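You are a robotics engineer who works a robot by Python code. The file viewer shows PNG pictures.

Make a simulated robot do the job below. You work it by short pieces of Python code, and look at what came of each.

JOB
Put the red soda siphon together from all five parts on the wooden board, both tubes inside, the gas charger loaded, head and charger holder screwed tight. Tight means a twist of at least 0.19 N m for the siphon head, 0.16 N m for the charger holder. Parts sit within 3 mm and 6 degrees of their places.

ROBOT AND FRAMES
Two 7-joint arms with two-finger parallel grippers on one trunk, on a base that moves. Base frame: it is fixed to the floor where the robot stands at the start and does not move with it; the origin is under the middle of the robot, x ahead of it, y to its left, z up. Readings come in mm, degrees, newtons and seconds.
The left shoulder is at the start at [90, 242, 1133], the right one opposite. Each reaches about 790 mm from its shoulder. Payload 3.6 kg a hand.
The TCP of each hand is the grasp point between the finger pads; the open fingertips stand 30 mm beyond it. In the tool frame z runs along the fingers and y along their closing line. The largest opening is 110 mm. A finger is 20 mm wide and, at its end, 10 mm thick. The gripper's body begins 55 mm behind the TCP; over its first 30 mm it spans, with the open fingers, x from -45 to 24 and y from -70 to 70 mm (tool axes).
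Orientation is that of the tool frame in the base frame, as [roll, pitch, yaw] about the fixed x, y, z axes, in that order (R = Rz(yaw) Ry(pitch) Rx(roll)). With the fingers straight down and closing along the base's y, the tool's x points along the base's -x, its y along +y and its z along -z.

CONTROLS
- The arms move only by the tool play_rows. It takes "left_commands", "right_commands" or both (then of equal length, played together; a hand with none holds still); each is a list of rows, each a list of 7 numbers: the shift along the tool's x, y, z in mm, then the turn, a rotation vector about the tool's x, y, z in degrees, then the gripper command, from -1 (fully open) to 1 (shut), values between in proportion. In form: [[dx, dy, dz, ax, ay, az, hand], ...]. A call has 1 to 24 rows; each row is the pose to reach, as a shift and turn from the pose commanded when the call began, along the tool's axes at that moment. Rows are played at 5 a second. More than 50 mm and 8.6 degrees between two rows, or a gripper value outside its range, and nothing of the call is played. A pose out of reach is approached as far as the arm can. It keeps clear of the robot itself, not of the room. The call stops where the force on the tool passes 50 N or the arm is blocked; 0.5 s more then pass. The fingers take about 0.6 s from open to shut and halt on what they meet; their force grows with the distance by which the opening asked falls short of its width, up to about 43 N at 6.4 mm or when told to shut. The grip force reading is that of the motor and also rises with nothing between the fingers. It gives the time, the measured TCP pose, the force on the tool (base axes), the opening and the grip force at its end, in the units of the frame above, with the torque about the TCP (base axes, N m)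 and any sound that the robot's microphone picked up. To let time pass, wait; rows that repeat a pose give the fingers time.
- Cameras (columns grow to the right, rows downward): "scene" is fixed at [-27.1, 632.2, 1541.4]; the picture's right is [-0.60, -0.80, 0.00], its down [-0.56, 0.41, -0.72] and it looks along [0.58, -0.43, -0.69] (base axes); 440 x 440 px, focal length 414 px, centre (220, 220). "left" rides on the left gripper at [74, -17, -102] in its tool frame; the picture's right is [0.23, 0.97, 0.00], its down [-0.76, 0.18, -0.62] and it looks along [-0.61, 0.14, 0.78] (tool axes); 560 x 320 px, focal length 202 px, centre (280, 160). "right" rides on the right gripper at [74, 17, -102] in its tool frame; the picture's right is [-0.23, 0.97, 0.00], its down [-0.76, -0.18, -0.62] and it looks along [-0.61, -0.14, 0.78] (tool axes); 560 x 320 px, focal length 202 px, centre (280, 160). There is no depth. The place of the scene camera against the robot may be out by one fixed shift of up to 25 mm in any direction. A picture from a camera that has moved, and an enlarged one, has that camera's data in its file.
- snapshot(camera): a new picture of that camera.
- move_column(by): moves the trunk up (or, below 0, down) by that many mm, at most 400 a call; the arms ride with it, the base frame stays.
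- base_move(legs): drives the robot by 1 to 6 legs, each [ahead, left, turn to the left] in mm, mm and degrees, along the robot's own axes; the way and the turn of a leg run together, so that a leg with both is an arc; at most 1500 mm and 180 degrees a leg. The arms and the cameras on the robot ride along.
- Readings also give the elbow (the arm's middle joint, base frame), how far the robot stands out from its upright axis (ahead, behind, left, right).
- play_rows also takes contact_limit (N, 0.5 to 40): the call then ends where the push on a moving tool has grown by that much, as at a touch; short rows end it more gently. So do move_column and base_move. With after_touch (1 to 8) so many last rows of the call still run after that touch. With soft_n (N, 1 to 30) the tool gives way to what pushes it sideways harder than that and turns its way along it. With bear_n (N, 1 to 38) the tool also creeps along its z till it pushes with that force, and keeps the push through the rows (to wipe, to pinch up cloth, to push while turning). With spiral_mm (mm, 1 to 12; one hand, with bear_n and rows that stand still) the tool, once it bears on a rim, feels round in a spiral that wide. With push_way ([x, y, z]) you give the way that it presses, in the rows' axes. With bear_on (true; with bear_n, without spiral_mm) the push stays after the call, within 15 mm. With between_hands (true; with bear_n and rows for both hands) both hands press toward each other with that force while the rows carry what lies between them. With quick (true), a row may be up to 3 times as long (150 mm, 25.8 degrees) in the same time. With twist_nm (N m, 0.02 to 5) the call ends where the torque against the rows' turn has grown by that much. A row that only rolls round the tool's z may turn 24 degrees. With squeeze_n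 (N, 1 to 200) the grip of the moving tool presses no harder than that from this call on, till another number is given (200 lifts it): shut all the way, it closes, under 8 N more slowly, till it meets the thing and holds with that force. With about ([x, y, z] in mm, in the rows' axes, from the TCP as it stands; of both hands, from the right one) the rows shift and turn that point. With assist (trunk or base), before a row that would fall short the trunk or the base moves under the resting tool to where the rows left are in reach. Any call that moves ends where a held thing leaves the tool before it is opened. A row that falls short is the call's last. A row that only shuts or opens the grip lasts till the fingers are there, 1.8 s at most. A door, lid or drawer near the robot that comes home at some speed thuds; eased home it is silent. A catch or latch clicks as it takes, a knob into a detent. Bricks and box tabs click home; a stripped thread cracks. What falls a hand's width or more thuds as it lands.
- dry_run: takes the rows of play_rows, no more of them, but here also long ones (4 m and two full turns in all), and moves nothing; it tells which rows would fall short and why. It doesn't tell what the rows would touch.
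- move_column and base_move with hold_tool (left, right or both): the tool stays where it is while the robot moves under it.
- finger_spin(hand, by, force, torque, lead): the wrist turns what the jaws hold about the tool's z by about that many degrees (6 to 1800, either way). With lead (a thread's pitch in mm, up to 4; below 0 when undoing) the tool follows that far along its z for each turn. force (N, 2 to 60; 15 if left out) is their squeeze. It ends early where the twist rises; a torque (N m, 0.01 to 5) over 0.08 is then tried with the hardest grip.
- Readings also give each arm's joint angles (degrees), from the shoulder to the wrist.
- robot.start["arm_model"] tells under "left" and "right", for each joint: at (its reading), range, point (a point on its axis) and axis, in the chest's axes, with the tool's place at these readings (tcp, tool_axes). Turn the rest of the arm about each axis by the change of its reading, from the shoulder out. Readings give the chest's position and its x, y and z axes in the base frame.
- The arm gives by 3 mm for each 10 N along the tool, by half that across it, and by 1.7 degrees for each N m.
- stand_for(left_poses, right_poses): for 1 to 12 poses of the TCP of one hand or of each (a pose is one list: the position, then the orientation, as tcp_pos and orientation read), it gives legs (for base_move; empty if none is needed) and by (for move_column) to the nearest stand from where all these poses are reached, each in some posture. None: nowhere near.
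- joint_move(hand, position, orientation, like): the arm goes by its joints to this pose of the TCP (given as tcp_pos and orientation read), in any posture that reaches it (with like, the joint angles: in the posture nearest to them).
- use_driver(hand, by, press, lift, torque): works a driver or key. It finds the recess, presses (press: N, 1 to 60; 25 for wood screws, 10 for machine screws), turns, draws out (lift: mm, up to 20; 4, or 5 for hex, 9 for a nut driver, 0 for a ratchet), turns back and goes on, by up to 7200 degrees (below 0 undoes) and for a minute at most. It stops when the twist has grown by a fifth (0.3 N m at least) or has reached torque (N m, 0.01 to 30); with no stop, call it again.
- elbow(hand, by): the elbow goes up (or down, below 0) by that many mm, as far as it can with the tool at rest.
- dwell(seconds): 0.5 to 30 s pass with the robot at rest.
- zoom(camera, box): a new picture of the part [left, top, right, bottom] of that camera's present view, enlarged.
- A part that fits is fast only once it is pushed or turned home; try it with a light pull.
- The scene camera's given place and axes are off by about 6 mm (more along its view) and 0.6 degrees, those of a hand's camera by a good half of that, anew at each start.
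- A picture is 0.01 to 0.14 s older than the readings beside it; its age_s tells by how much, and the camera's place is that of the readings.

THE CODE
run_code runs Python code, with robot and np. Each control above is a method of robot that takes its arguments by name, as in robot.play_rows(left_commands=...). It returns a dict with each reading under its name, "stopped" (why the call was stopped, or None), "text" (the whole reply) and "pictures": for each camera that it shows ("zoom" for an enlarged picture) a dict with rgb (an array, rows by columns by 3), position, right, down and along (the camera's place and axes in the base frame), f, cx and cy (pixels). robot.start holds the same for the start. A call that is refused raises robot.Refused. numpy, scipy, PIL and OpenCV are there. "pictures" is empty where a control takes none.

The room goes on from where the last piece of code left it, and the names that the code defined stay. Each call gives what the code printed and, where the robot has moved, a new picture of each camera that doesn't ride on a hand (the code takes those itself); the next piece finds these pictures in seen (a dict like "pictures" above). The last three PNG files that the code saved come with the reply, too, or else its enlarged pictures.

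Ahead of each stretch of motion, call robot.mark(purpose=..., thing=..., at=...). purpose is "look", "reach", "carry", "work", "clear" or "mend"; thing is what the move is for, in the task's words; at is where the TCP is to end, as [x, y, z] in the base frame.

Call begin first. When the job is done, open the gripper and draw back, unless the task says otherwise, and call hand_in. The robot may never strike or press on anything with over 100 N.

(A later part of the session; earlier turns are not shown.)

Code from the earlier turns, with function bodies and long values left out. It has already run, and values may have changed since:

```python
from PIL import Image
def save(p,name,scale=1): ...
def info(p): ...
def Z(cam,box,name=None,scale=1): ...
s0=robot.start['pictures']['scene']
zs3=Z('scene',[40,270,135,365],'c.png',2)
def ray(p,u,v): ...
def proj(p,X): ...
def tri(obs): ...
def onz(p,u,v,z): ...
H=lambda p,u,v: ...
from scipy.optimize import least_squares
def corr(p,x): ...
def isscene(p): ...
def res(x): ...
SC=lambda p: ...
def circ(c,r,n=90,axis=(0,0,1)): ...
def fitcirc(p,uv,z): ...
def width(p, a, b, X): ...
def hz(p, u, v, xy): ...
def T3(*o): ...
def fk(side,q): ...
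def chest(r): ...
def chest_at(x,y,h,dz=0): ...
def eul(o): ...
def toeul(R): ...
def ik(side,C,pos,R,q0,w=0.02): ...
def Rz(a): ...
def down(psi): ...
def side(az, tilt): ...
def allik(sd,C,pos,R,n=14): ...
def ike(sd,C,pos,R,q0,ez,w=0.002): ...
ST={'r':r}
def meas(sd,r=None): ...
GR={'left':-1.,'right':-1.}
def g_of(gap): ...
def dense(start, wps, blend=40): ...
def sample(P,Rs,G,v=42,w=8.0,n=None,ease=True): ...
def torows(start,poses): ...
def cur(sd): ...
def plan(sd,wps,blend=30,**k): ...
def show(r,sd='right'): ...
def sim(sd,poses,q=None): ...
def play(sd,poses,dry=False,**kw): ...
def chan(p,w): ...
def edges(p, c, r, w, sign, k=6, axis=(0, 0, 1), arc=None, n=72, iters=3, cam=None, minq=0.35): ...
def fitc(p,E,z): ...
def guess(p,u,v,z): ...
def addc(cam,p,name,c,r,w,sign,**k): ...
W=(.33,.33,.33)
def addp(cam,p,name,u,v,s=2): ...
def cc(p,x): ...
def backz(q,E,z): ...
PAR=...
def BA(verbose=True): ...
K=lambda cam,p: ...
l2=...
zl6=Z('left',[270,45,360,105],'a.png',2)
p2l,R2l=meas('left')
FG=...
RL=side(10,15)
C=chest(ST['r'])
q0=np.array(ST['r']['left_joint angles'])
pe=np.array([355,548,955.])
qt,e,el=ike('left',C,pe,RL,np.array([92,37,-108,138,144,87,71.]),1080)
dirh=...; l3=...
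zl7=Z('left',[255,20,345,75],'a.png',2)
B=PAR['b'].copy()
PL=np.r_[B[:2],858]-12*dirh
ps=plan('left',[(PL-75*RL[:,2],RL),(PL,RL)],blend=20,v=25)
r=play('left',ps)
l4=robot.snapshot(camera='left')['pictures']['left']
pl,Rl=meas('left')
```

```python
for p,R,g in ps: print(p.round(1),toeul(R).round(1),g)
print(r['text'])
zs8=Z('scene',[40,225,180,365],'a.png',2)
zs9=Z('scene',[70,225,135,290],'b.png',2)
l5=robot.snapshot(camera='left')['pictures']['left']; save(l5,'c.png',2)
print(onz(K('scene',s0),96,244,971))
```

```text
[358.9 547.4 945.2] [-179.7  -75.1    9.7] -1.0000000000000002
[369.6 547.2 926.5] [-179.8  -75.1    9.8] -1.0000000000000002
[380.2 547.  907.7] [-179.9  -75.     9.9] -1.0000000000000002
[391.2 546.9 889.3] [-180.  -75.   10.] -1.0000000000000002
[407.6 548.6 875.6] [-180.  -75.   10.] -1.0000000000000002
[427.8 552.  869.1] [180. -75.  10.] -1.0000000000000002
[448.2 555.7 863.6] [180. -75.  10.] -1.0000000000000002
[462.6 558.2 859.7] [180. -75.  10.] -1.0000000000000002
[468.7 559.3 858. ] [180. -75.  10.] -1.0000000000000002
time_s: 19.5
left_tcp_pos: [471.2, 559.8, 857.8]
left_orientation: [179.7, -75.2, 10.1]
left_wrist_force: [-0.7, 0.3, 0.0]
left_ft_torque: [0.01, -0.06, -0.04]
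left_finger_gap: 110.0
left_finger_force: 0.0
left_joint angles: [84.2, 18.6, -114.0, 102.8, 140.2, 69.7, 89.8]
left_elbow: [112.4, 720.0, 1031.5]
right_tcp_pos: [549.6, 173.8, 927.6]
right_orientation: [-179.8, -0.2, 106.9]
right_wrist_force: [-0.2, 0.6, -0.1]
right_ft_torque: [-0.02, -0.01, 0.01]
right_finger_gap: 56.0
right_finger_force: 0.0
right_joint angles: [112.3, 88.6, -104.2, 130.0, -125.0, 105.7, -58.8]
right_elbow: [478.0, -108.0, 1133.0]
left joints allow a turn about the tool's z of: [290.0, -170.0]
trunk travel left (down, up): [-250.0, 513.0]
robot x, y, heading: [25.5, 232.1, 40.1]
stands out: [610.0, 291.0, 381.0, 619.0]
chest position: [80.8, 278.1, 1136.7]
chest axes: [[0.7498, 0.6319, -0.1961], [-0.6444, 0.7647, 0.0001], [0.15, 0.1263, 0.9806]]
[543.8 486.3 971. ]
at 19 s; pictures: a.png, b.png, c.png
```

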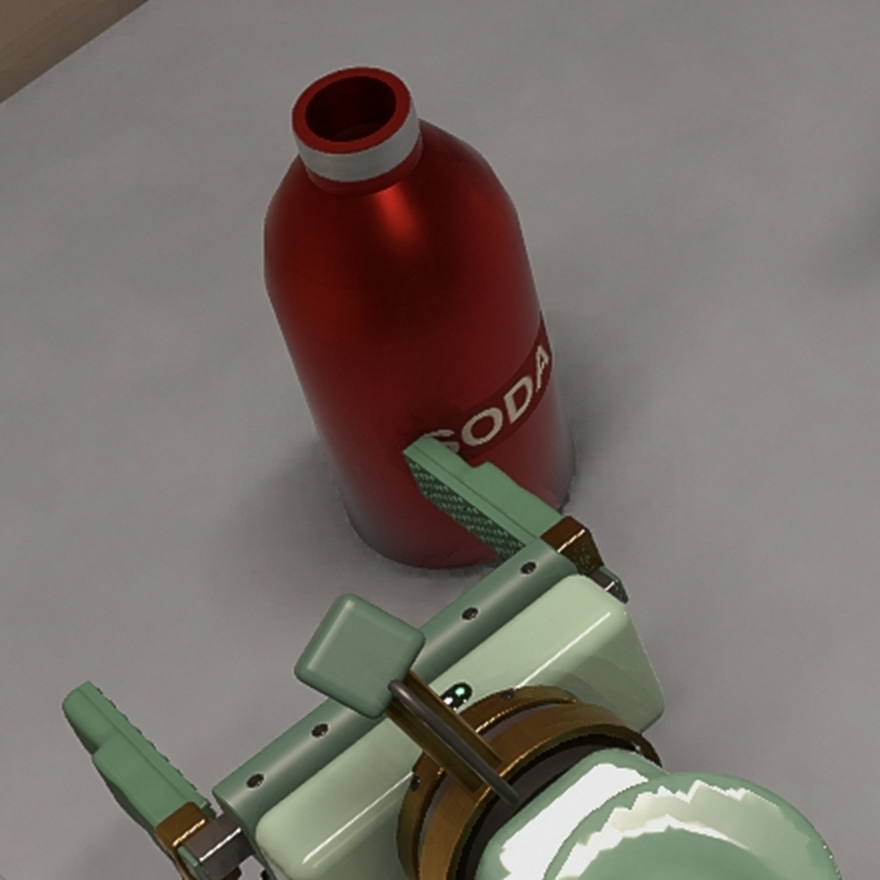

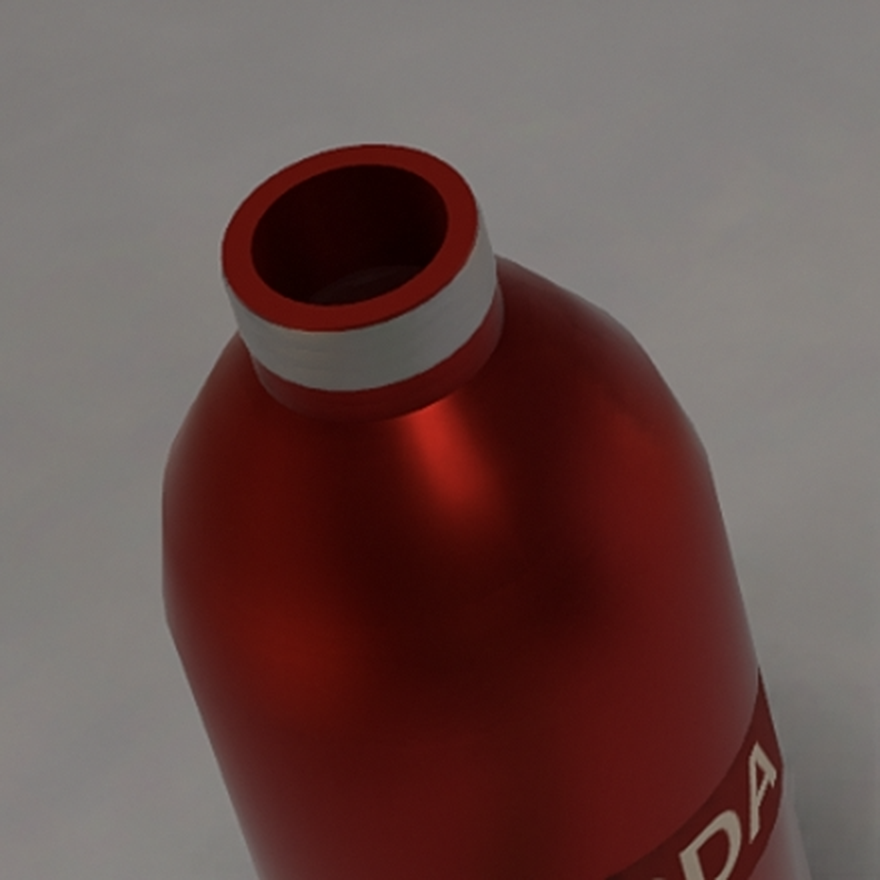

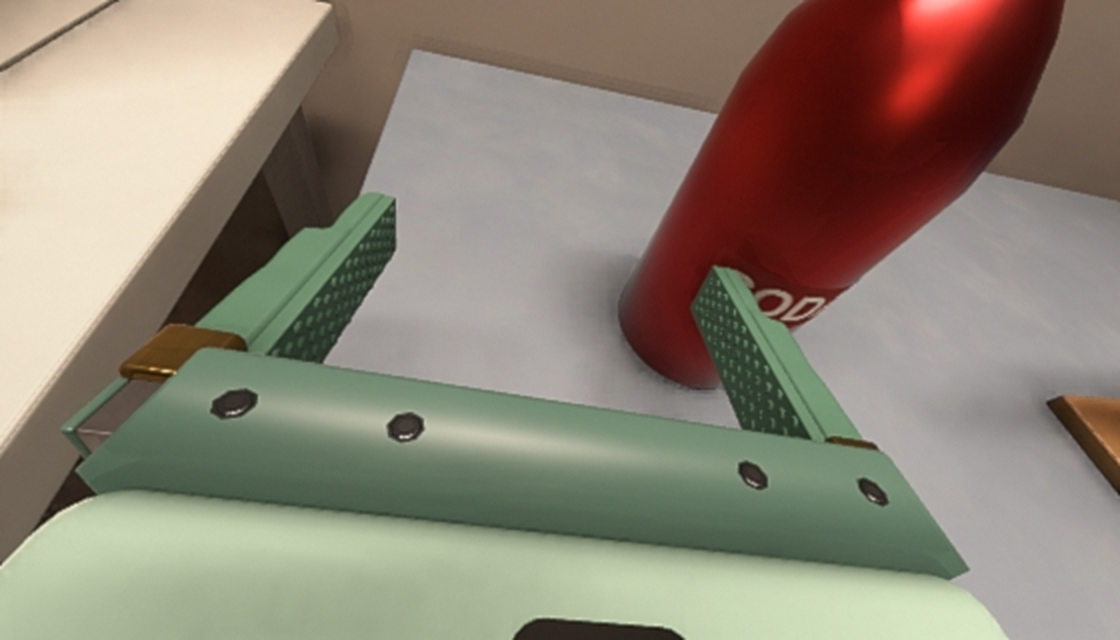

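```python
def neck(p,cam,u,v,z):
    q=K(cam,p);c=onz(q,u,v,z);E=edges(p,c,13.4,(1,0,0),1,cam=q);return fitc(q,E,z),len(E)
B0=PAR['b'].copy()
n=neck(zs9,'scene',350/2,235/2,B0[2]);print(n,'moved',n[0][:2]-B0[:2],np.linalg.norm(n[0][:2]-B0[:2]))
print('base S',fitcirc(K('scene',zs8),[(350,522),(385,556),(440,569),(572,490),(575,455)],780),'L',fitcirc(K('left',l5),[(619,315),(628,345),(660,375),(705,388)],780))
def az_on(p,cam,u,v,cxy,rad=40):
    o,d=ray(K(cam,p),u/2,v/2);w=o[:2]-cxy;a=d[:2]@d[:2];b=2*w@d[:2];c=w@w-rad**2;t=(-b-np.sqrt(b*b-4*a*c))/2/a;X=o+d*t
    return np.degrees(np.arctan2(X[1]-cxy[1],X[0]-cxy[0]))%360,X[2]
print('label O before',az_on(zs3,'scene',553,598,B0[:2]),'after',az_on(zs8,'scene',481,427,n[0][:2]))
B1=np.r_[n[0][:2],B0[2]]
pl,Rl=meas('left');print('bottle in left tool frame',Rl.T@(np.r_[B1[:2],pl[2]]-pl))
```

```text
(array([548.8, 484.5,  13.4]), 72) moved [ 68.2 -76.9] 102.76382290893808
base S [552.7 483.3  40.1] L [552.4 484.3  38.2]
label O before (np.float64(192.68068955532732), np.float64(855.287918404238)) after (np.float64(180.80374797408925), np.float64(854.2699018644307))
bottle in left tool frame [16.1 87.4 61.5]
at 19 s; pictures: none, as the robot has not moved
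```

```python
B1=np.array([550.5,484.2,B0[2]])
pl,Rl=meas('left')
PL=np.r_[B1[:2],858]-10*dirh
pre=PL-72*dirh
robot.mark(purpose='mend',thing='red bottle (line up with its new place)',at=pre.tolist())
ps=plan('left',[(pl-26*dirh,RL),(pre-4*dirh,RL)],blend=10,v=28);r=play('left',ps)
l6=robot.snapshot(camera='left')['pictures']['left']; save(l6,'a.png',2)
zs9=Z('scene',[70,225,135,290]);print(neck(zs9,'scene',350/2,235/2,B0[2]))
pl,Rl=meas('left');print('bottle in left tool frame',Rl.T@(np.r_[B1[:2],pl[2]]-pl))
```

```text
stopped: None | t 20.9
left [465.2, 469.7, 858.8] [-179.8, -74.8, 9.8] F [0.1, -0.2, 0.8] T [0.02, 0.01, -0.01] gap 110.0 0.0 q [80.9, 7.2, -113.7, 104.6, 137.8, 86.3, 79.8] el [150.0, 673.2, 1012.4]
left joints allow a turn about the tool's z of: [290.0, -160.0]
(array([548.8, 484.5,  13.4]), 72)
bottle in left tool frame [22.7  0.5 83.5]
at 21 s; pictures: scene, a.png
```

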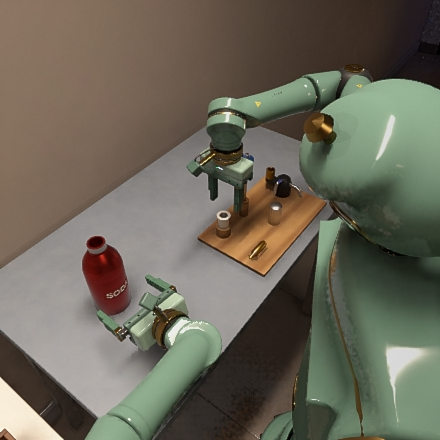

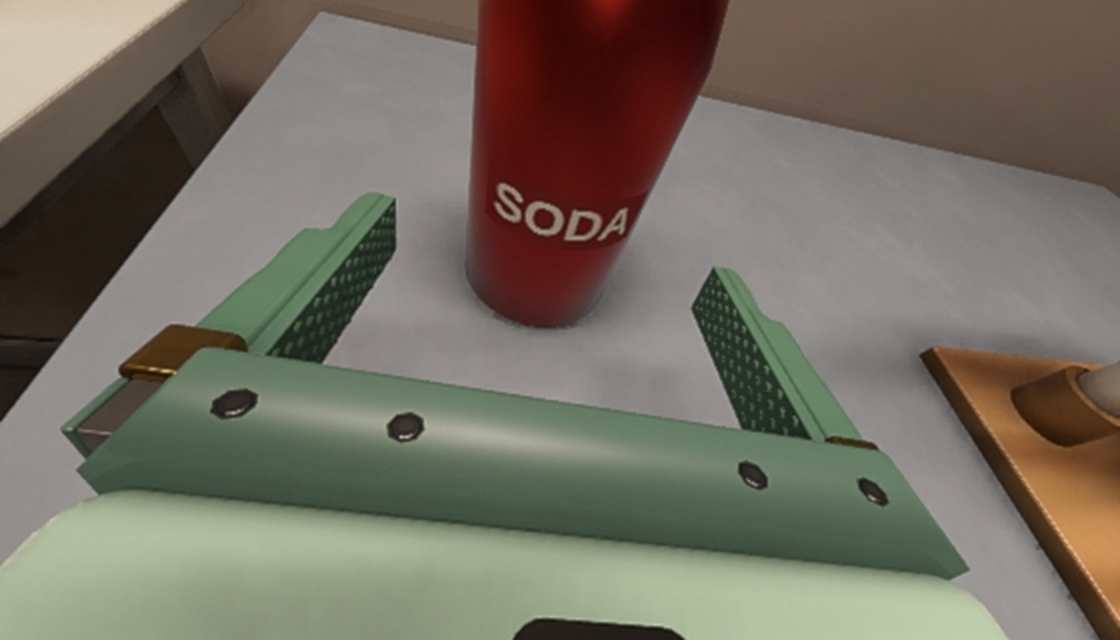

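```python
robot.mark(purpose='reach',thing='red bottle (to steady it)',at=PL.tolist())
ps=plan('left',[(PL,RL)],v=20);r=play('left',ps)
l7=robot.snapshot(camera='left')['pictures']['left']; save(l7,'a.png',2)
zs9=Z('scene',[70,225,135,290]);n=neck(zs9,'scene',350/2,235/2,B0[2]);print(n)
pl,Rl=meas('left');print('bottle in left tool frame',Rl.T@(np.r_[B1[:2],pl[2]]-pl))
def grip(sd,g,n=1,**kw):
    r=robot.play_rows(**{sd+'_commands':[[0,0,0,0,0,0,g]]*n},**kw);ST['r']=r;GR[sd]=g;show(r,sd);return r
if np.linalg.norm(n[0][:2]-[548.8,484.5])<1 and n[1]>60:
    r=grip('left',1,squeeze_n=35)
    zs9=Z('scene',[70,225,135,290]);n=neck(zs9,'scene',350/2,235/2,B0[2]);print(n)
    l8=robot.snapshot(camera='left')['pictures']['left']; save(l8,'b.png',2)
```

```text
stopped: None | t 22.5
left [541.5, 481.7, 857.3] [-179.8, -74.8, 9.8] F [0.0, -0.2, 0.1] T [0.0, 0.01, -0.02] gap 110.0 0.0 q [80.9, 0.8, -109.4, 86.4, 146.6, 70.1, 84.9] el [173.3, 645.5, 1014.3]
left joints allow a turn about the tool's z of: [300.0, -150.0]
(array([548.8, 484.5,  13.4]), 72)
bottle in left tool frame [ 2.4 -0.9  9. ]
stopped: None | t 23.7
left [541.1, 483.1, 858.3] [179.8, -74.7, 10.3] F [0.5, 1.0, 3.1] T [-0.06, 0.02, -0.03] gap 79.5 34.7 q [80.8, 0.9, -109.3, 86.4, 146.7, 69.9, 84.9] el [173.3, 645.5, 1014.3]
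left joints allow a turn about the tool's z of: [300.0, -150.0]
(array([548.6, 483.4,  13.4]), 72)
at 24 s; pictures: scene, a.png, b.png
```

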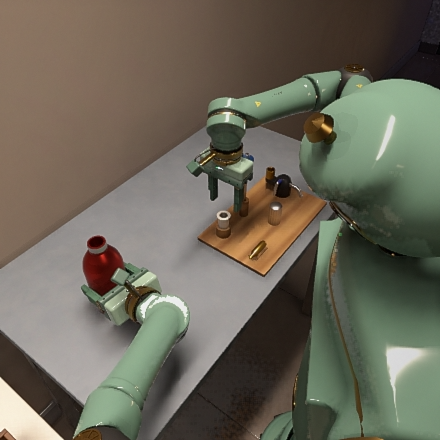

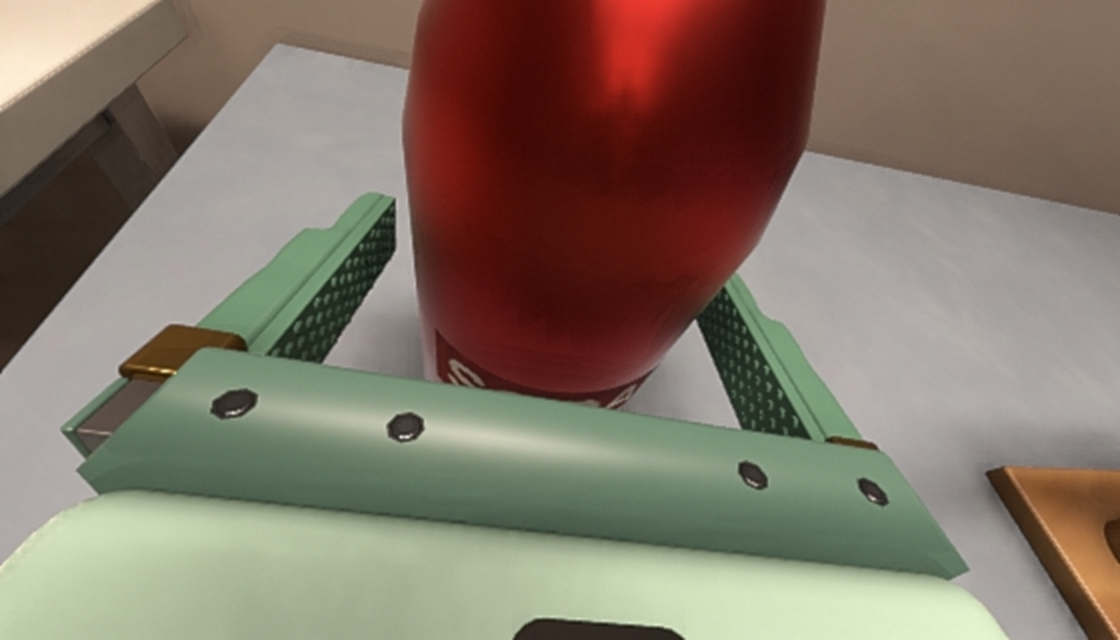

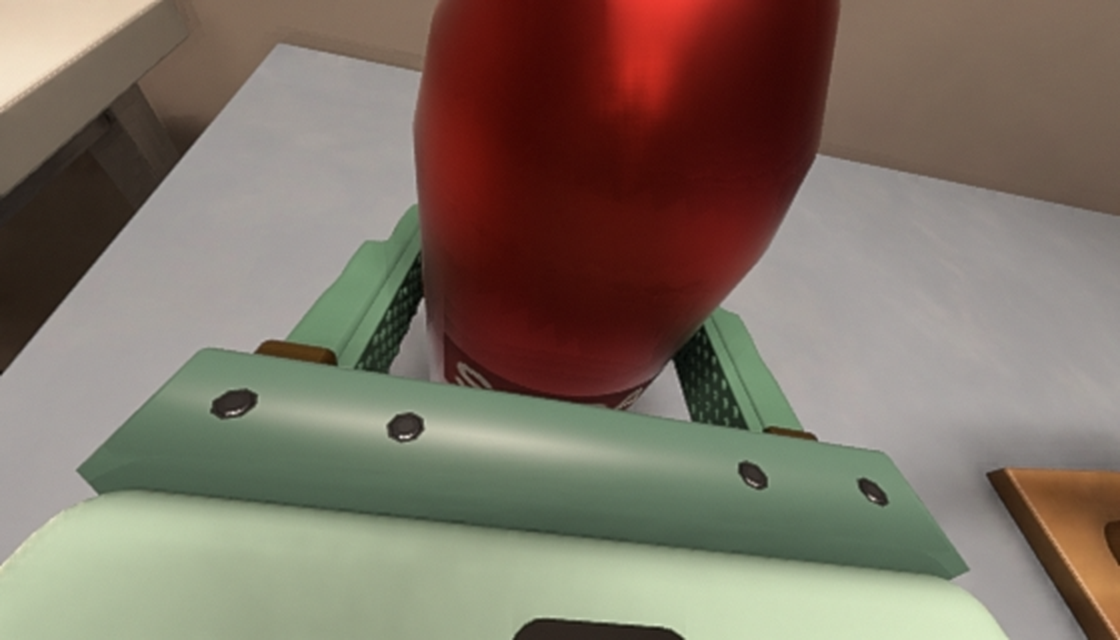

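```python
pl,Rl=meas('left');d=np.array([502-550.4,536-483.3,0])
robot.mark(purpose='mend',thing='red bottle (back to its place)',at=(pl+d).tolist())
up=np.array([0,0,1.])
ps=[(pl+d*t+up*h,Rl,1) for t,h in [(0,5),(.15,9),(.42,10),(.7,9),(.92,6),(1,3),(1,0)]]
r=play('left',ps)
zs10=Z('scene',[50,245,115,310],'a.png',2)
c=proj(K('scene',zs10),[500,536,B0[2]]);n=neck(zs10,'scene',*c,B0[2]);print(n)
zs11=Z('scene',[190,165,265,240],'b.png',2)
```

```text
stopped: None | t 25.4
left [492.6, 534.9, 857.3] [179.8, -74.8, 10.1] F [0.1, -0.1, -4.3] T [-0.02, 0.01, 0.03] gap 79.5 34.6 q [82.7, 13.2, -111.6, 98.5, 142.9, 70.5, 86.9] el [130.5, 697.3, 1023.4]
left joints allow a turn about the tool's z of: [290.0, -170.0]
(array([501. , 535.5,  13.4]), 72)
at 25 s; pictures: scene, a.png, b.png
```

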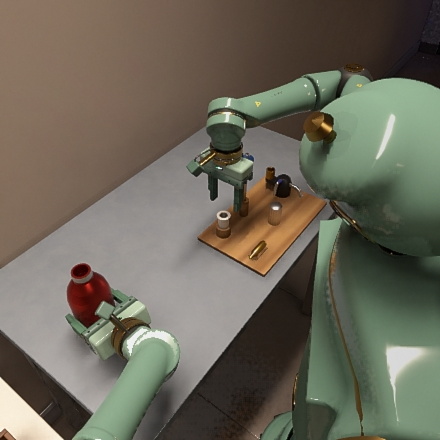

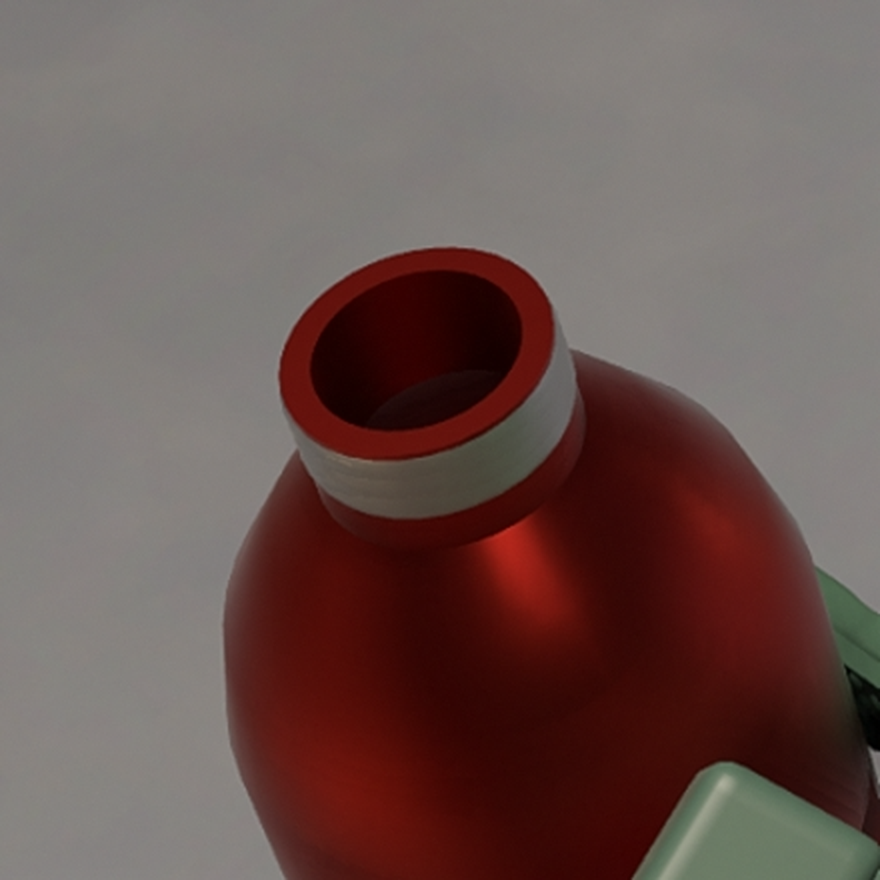

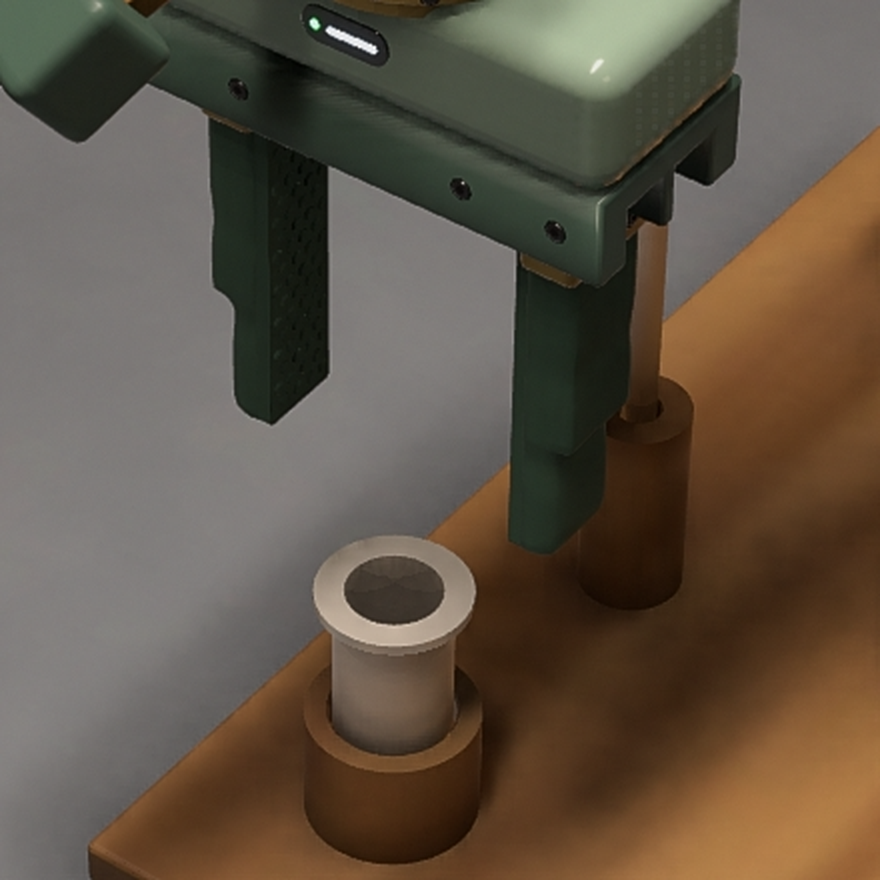

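```python
def play2(pl_,pr_,**kw):
    n=max(len(pl_),len(pr_));pl_=list(pl_)+[pl_[-1]]*(n-len(pl_));pr_=list(pr_)+[pr_[-1]]*(n-len(pr_))
    r=robot.play_rows(left_commands=torows(cur('left'),pl_),right_commands=torows(cur('right'),pr_),**kw)
    ST['r']=r;GR['left']=pl_[-1][2];GR['right']=pr_[-1][2];show(r,('left','right'));return r
FL=PAR['fl'].copy();print(FL,PAR['fing'])
tgt=np.r_[FL[:2],FL[2]+28.5-6]
robot.mark(purpose='reach',thing='short (measuring) tube',at=tgt.tolist())
pl,Rl=meas('left')
ps=plan('right',[(tgt+[0,0,22],down(-73),g_of(48)),(tgt,down(-73),g_of(48))],blend=8,v=14)
r=play2([(pl-[0,0,1.1],Rl,1)],ps)
zr9=Z('right',[225,105,335,200],'a.png',2)
zs12=Z('scene',[195,185,255,245],'b.png',2)
q=K('right',zr9);E=edges(zr9,FL,10.3,W,1,cam=q);print(len(E),fitc(q,E,FL[2]))
```

```text
[559.6 171.3 854.5] [ 9.   0.5 29. ]
stopped: None | t 26.9
left [492.7, 535.4, 857.3] [179.7, -74.7, 10.3] F [0.5, -0.3, 2.9] T [-0.01, -0.02, 0.06] gap 79.5 34.7 q [82.6, 13.3, -111.6, 98.6, 142.7, 70.6, 86.9] el [130.5, 697.3, 1023.4]
right [558.9, 169.8, 877.2] [180.0, 0.3, 107.2] F [-0.5, 0.4, -0.7] T [0.01, 0.01, -0.02] gap 48.1 0.1 q [105.4, 87.2, -107.9, 126.9, -126.7, 94.7, -55.0] el [485.0, -101.7, 1126.4]
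left joints allow a turn about the tool's z of: [290.0, -170.0]
right joints allow a turn about the tool's z of: [220.0, -110.0]
42 [559.3 171.7  10.3]
at 27 s; pictures: scene, a.png, b.png
```

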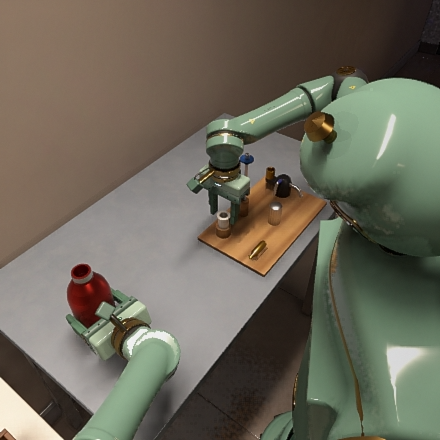

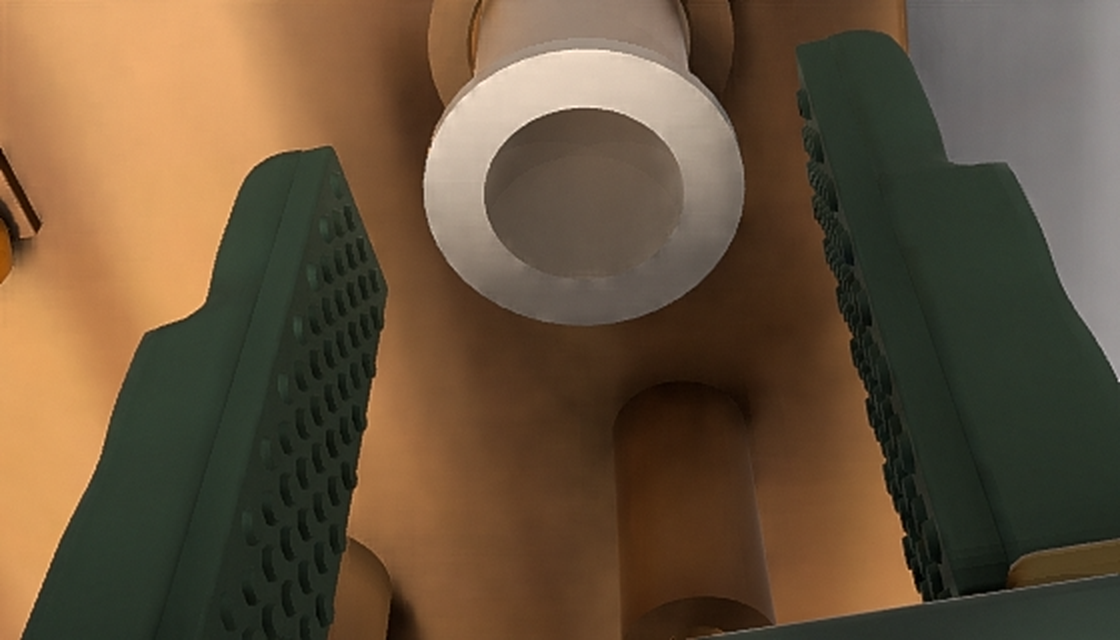

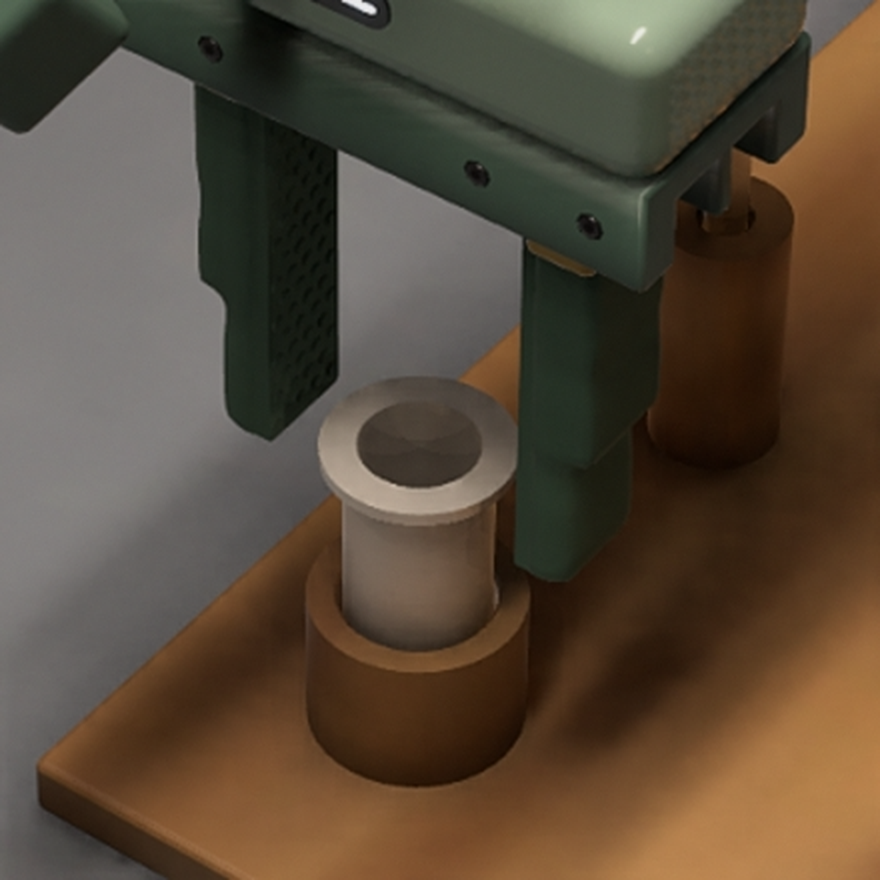

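```python
pr,Rr=meas('right');t2=np.array([559.4,171.5,pr[2]])
r=play('right',[(t2,down(-73),g_of(44)),(t2,down(-73),1)],squeeze_n=18)
zr10=Z('right',[225,95,335,190],'a.png',2)
PG=meas('right')
assert 30<r['right_finger_gap']<36
robot.mark(purpose='carry',thing='short (measuring) tube',at=[501.5,536,1075])
pr,Rr=meas('right')
ps=plan('right',[(pr+[0,0,55],down(-73)),([545,260,1040],down(-60)),([501.5,536,1090],down(-30))],blend=22)
sim('right',ps);play('right',ps,dry=True)
```

```text
stopped: None | t 28.2
right [560.1, 172.4, 878.4] [179.9, 0.0, 107.2] F [-0.2, -0.3, 1.8] T [0.03, 0.01, -0.01] gap 32.7 15.4 q [105.4, 86.9, -107.7, 126.6, -126.5, 94.4, -54.9] el [483.7, -101.7, 1126.5]
right joints allow a turn about the tool's z of: [220.0, -110.0]
0 [560. 172. 901.] [ 108.   88. -106.  128. -126.  100.  -58.] 0.0 [ 482. -104. 1130.]
3 [ 550.  231. 1004.] [ 119.   76.  -98.  125. -120.  118.  -66.] 0.0 [ 518.  -55. 1161.]
6 [ 533.  336. 1054.] [ 121.   54.  -94.  113. -115.  120.  -70.] 0.0 [ 551.   51. 1201.]
9 [ 514.  456. 1076.] [ 121.   32.  -93.   93. -113.  118.  -80.] 0.0 [ 543.  171. 1226.]
12 [ 502.  536. 1090.] [ 122.   16.  -95.   73. -112.  119.  -93.] 0.0 [ 509.  250. 1239.]
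13 rows: every row is in reach
at 28 s; pictures: scene, a.png
```

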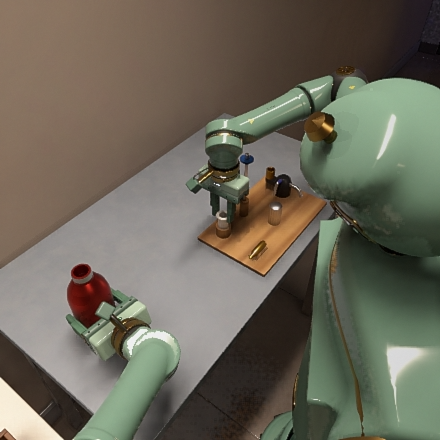

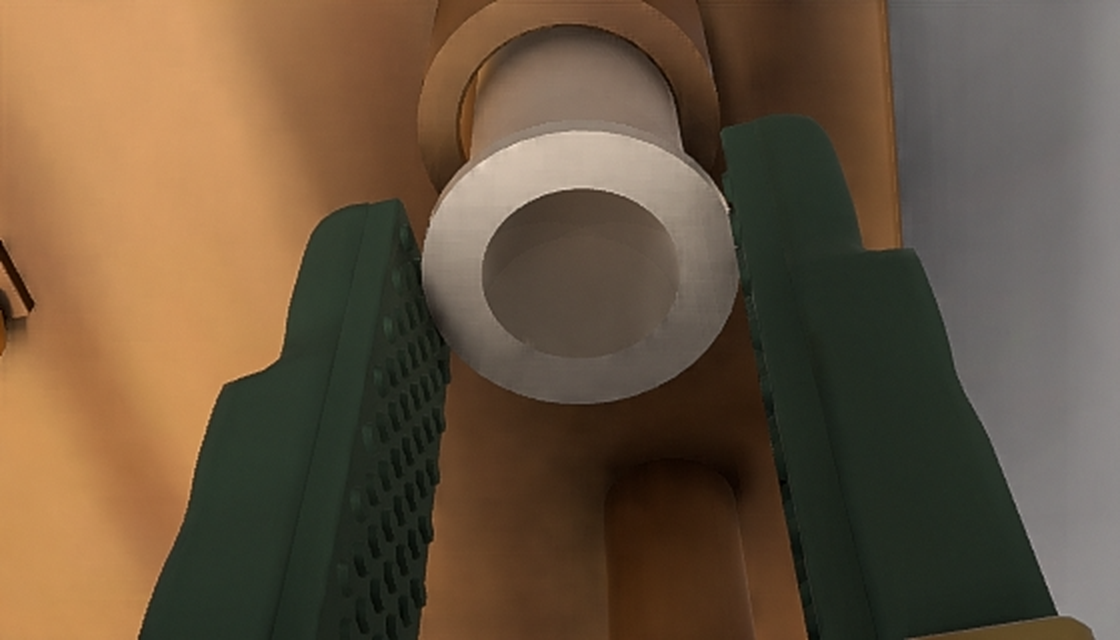

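```python
def planfrom(st,wps,blend=30,**k):
    wps=[(np.array(w[0],float),w[1],w[2] if len(w)>2 else st[2]) for w in wps]
    return sample(*dense(st,wps,blend),**k)
D73=down(-73)
lift=[(pr+[0,0,h],D73,1) for h in (8,24,48)]
ps=lift+planfrom(lift[-1],[(pr+[-3,15,130],D73),([515,440,1090],D73),([501.5,536,1078],D73)],blend=30)
print(len(ps));r=play('right',ps)
r3=robot.snapshot(camera='right')['pictures']['right']; save(r3,'a.png',2)
zr11=Z('right',[240,55,350,175],'b.png',2)
zs13=Z('scene',[35,215,115,295],'c.png',2)
```

```text
16
stopped: None | t 31.8
right [503.1, 535.7, 1079.1] [179.9, 0.1, 106.7] F [-0.8, 0.1, -0.2] T [0.0, -0.01, 0.0] gap 32.7 15.5 q [119.3, 16.4, -93.1, 73.8, -114.5, 119.3, -49.2] el [514.5, 250.0, 1229.9]
right joints allow a turn about the tool's z of: [240.0, -120.0]
at 32 s; pictures: scene, a.png, b.png, c.png
```

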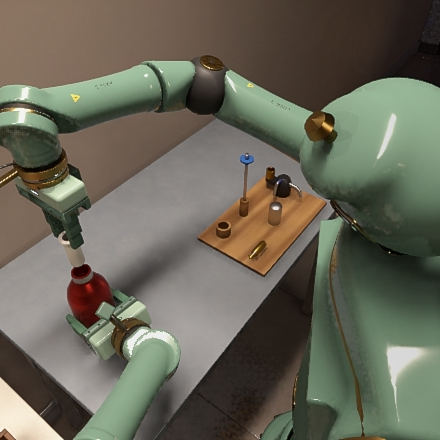

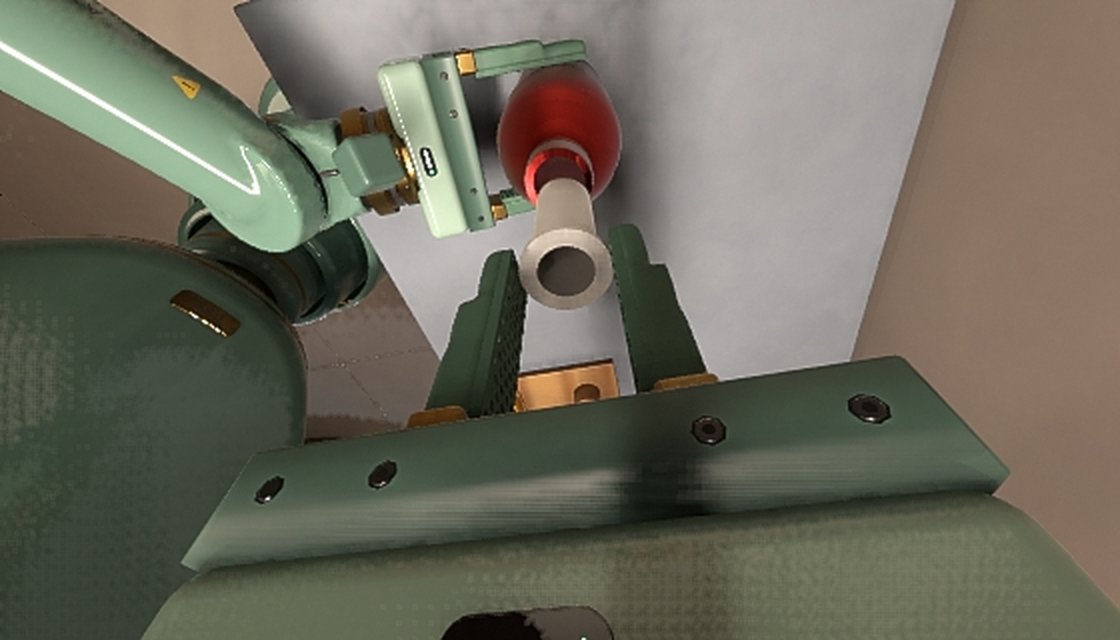

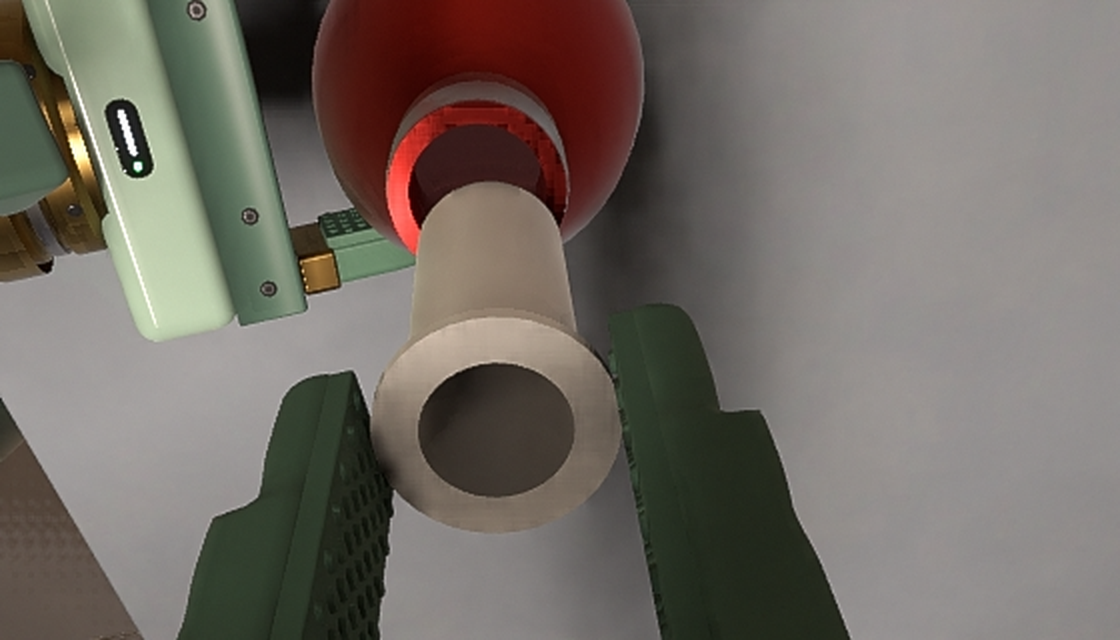

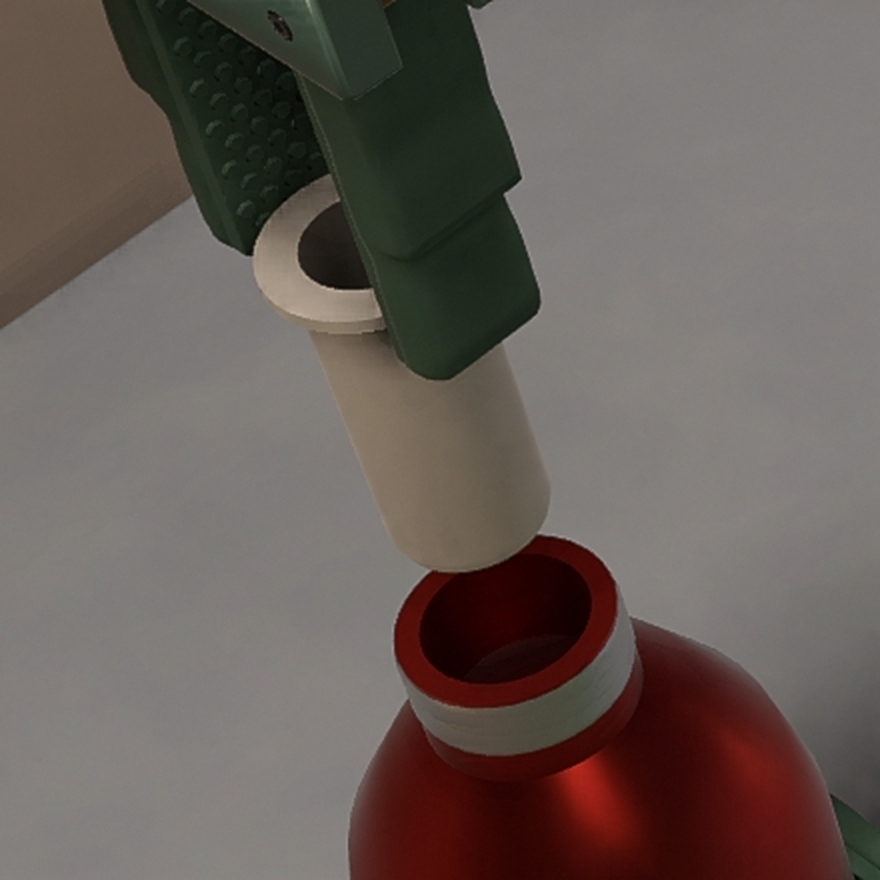

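```python
import cv2
def fit3(views,c0,r0,fixr=False):
    def f(x):
        out=[]
        for q,E in views:
            X,t=backz(q,np.asarray(E,float),x[2]);out.append((np.hypot(X[:,0]-x[0],X[:,1]-x[1])-(r0 if fixr else x[3]))/np.sqrt(len(E)))
        return np.r_[np.concatenate(out),(x[3]-r0)*.01]
    s=least_squares(f,np.r_[c0,r0]);return s.x,round(float(np.linalg.norm(s.fun)),2)
def overlay(q,circles,name,scale=2,pts=()):
    im=cv2.resize(np.asarray(q['rgb']).astype(np.uint8),None,fx=scale,fy=scale,interpolation=cv2.INTER_CUBIC).copy()
    for cdef in circles:
        c,rr=cdef[:2];ax=cdef[2] if len(cdef)>2 else (0,0,1)
        P=proj(q,circ(c,rr,49,ax))*scale-.5
        for u,v in P: cv2.circle(im,(int(round(u*8)),int(round(v*8))),8,(0,255,0),-1,cv2.LINE_AA,3)
    for X in pts:
        u,v=proj(q,X)*scale;cv2.drawMarker(im,(int(u),int(v)),(0,255,255),cv2.MARKER_CROSS,10,1)
    Image.fromarray(im).save(name)
h=lambda L:np.array(L,float)/2
zr12=Z('right',[255,65,310,110]);zs14=Z('scene',[60,245,100,285])
qr=K('right',zr12);qs=K('scene',zs14);qr1=K('right',zr11);qs1=K('scene',zs13)
Bn=np.array([501.3,535.8,970.5])
Er=edges(zr12,Bn,13.4,(1,0,0),1,k=10,cam=qr,arc=lambda E:E[:,1]<proj(qr,Bn)[1]+10);Es=edges(zs14,Bn,13.4,(1,0,0),1,k=10,cam=qs,arc=lambda E:E[:,1]>proj(qs,Bn)[1]-25)
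mb=fit3([(qr,Er),(qs,Es)],Bn,13.4);print('mouth',mb,fitc(qr,Er,970.5),fitc(qs,Es,970.5))
pr,Rr=meas('right');F0=pr-[0,0,23.5]
Ef=edges(zr11,F0,10.3,W,1,k=8,cam=qr1);print('flange',fit3([(qr1,Ef)],F0,10.3,True),fit3([(qr1,Ef),(qs1,h([(298,252),(305,226),(330,204),(310,278),(335,289),(365,289)]))],F0,10.3))
tb=fit3([(qr1,h([(423,225),(435,203),(460,187),(490,181),(520,188),(545,204),(559,228)])),(qs1,h([(397,548),(415,565),(450,573),(490,567),(525,545),(545,518),(551,492)]))],F0-[0,0,63],12.6);print('tube end',tb)
overlay(qr,[(mb[0][:3],mb[0][3]),(tb[0][:3],tb[0][3])],'a.png');overlay(qs,[(mb[0][:3],mb[0][3]),(tb[0][:3],tb[0][3])],'b.png')
```

```text
mouth (array([499.9, 535.5, 970.4,  13.4]), 0.14) [499.9 535.3  13.4] [499.8 535.6  13.4]
flange (array([ 502.4,  535.2, 1056.5,   10.3]), 0.04) (array([ 502.4,  534.7, 1055.5,   10.5]), 0.16)
tube end (array([502. , 534.5, 993.8,  12.2]), 0.38)
at 32 s; pictures: a.png, b.png
```

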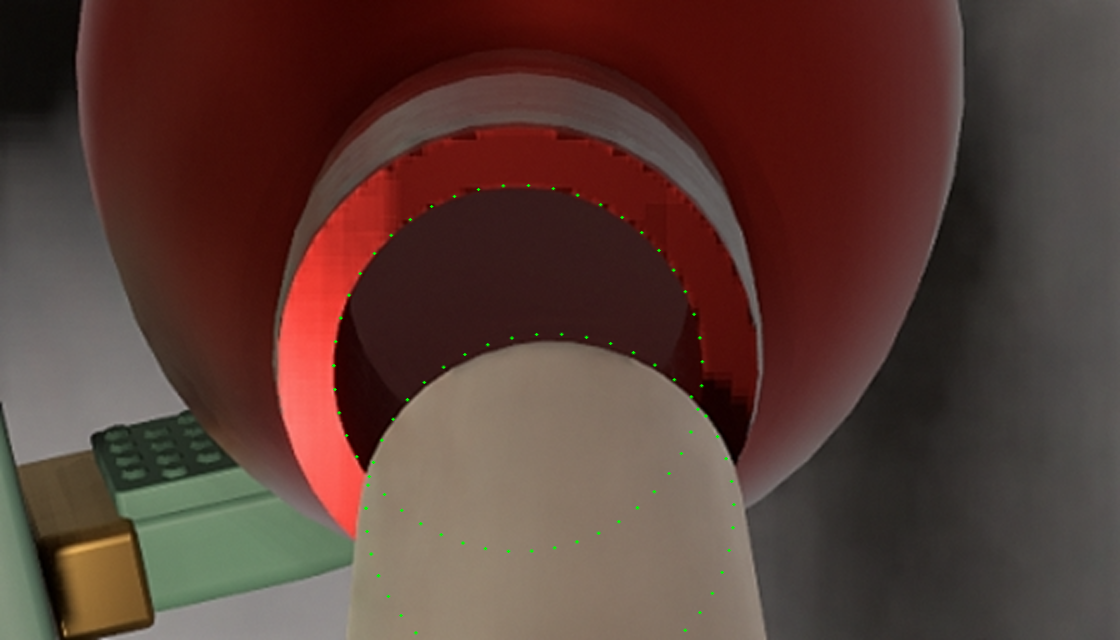

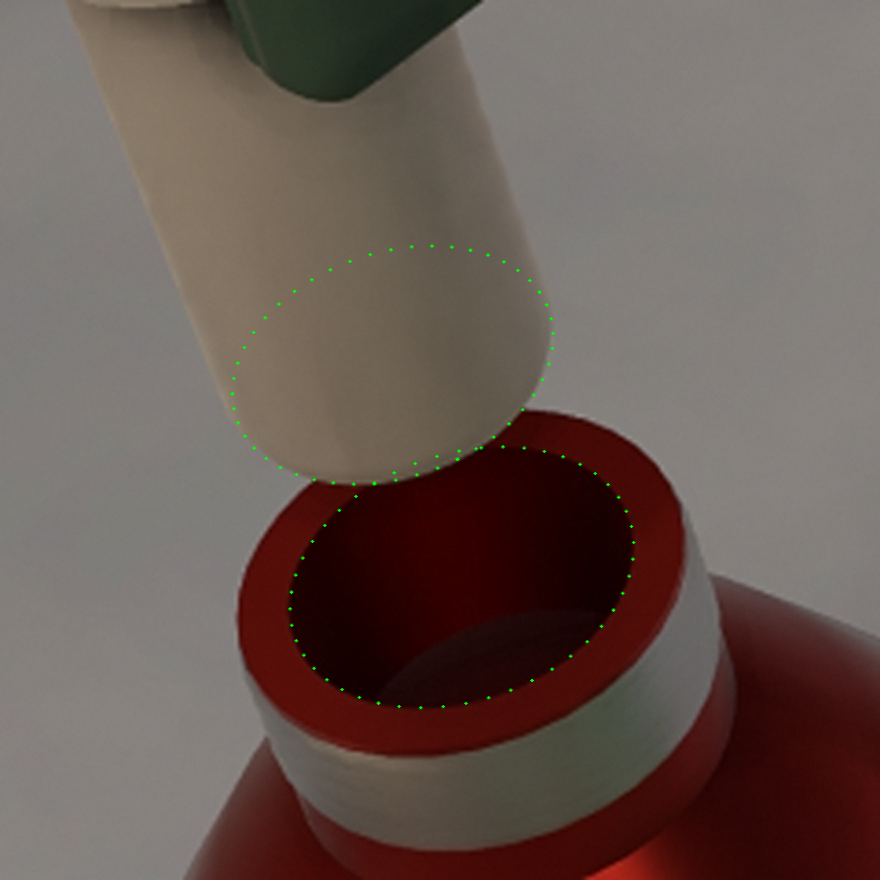

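```python
BN=np.array([499.9,535.5,970.4])
pr,Rr=meas('right');d=np.array([-2.3,0.8,0])
robot.mark(purpose='carry',thing='short (measuring) tube',at=(pr+d-[0,0,78]).tolist())
ps=[(pr+d*t-[0,0,z],Rr,1) for t,z in [(.7,5),(1,12),(1,20),(1,30),(1,45),(1,60),(1,72),(1,78)]]
r=play('right',ps,contact_limit=4)
zr13=Z('right',[225,85,335,190],'a.png',2);zs15=Z('scene',[50,240,110,300],'b.png',2)
```

```text
stopped: None | t 35.3
right [500.0, 538.1, 1000.4] [179.9, 0.1, 106.7] F [-1.4, -0.1, -0.5] T [-0.02, 0.03, -0.03] gap 32.7 15.6 q [110.5, 18.0, -93.5, 78.9, -117.3, 110.9, -41.8] el [525.1, 250.0, 1183.2]
right joints allow a turn about the tool's z of: [230.0, -130.0]
at 35 s; pictures: scene, a.png, b.png
```

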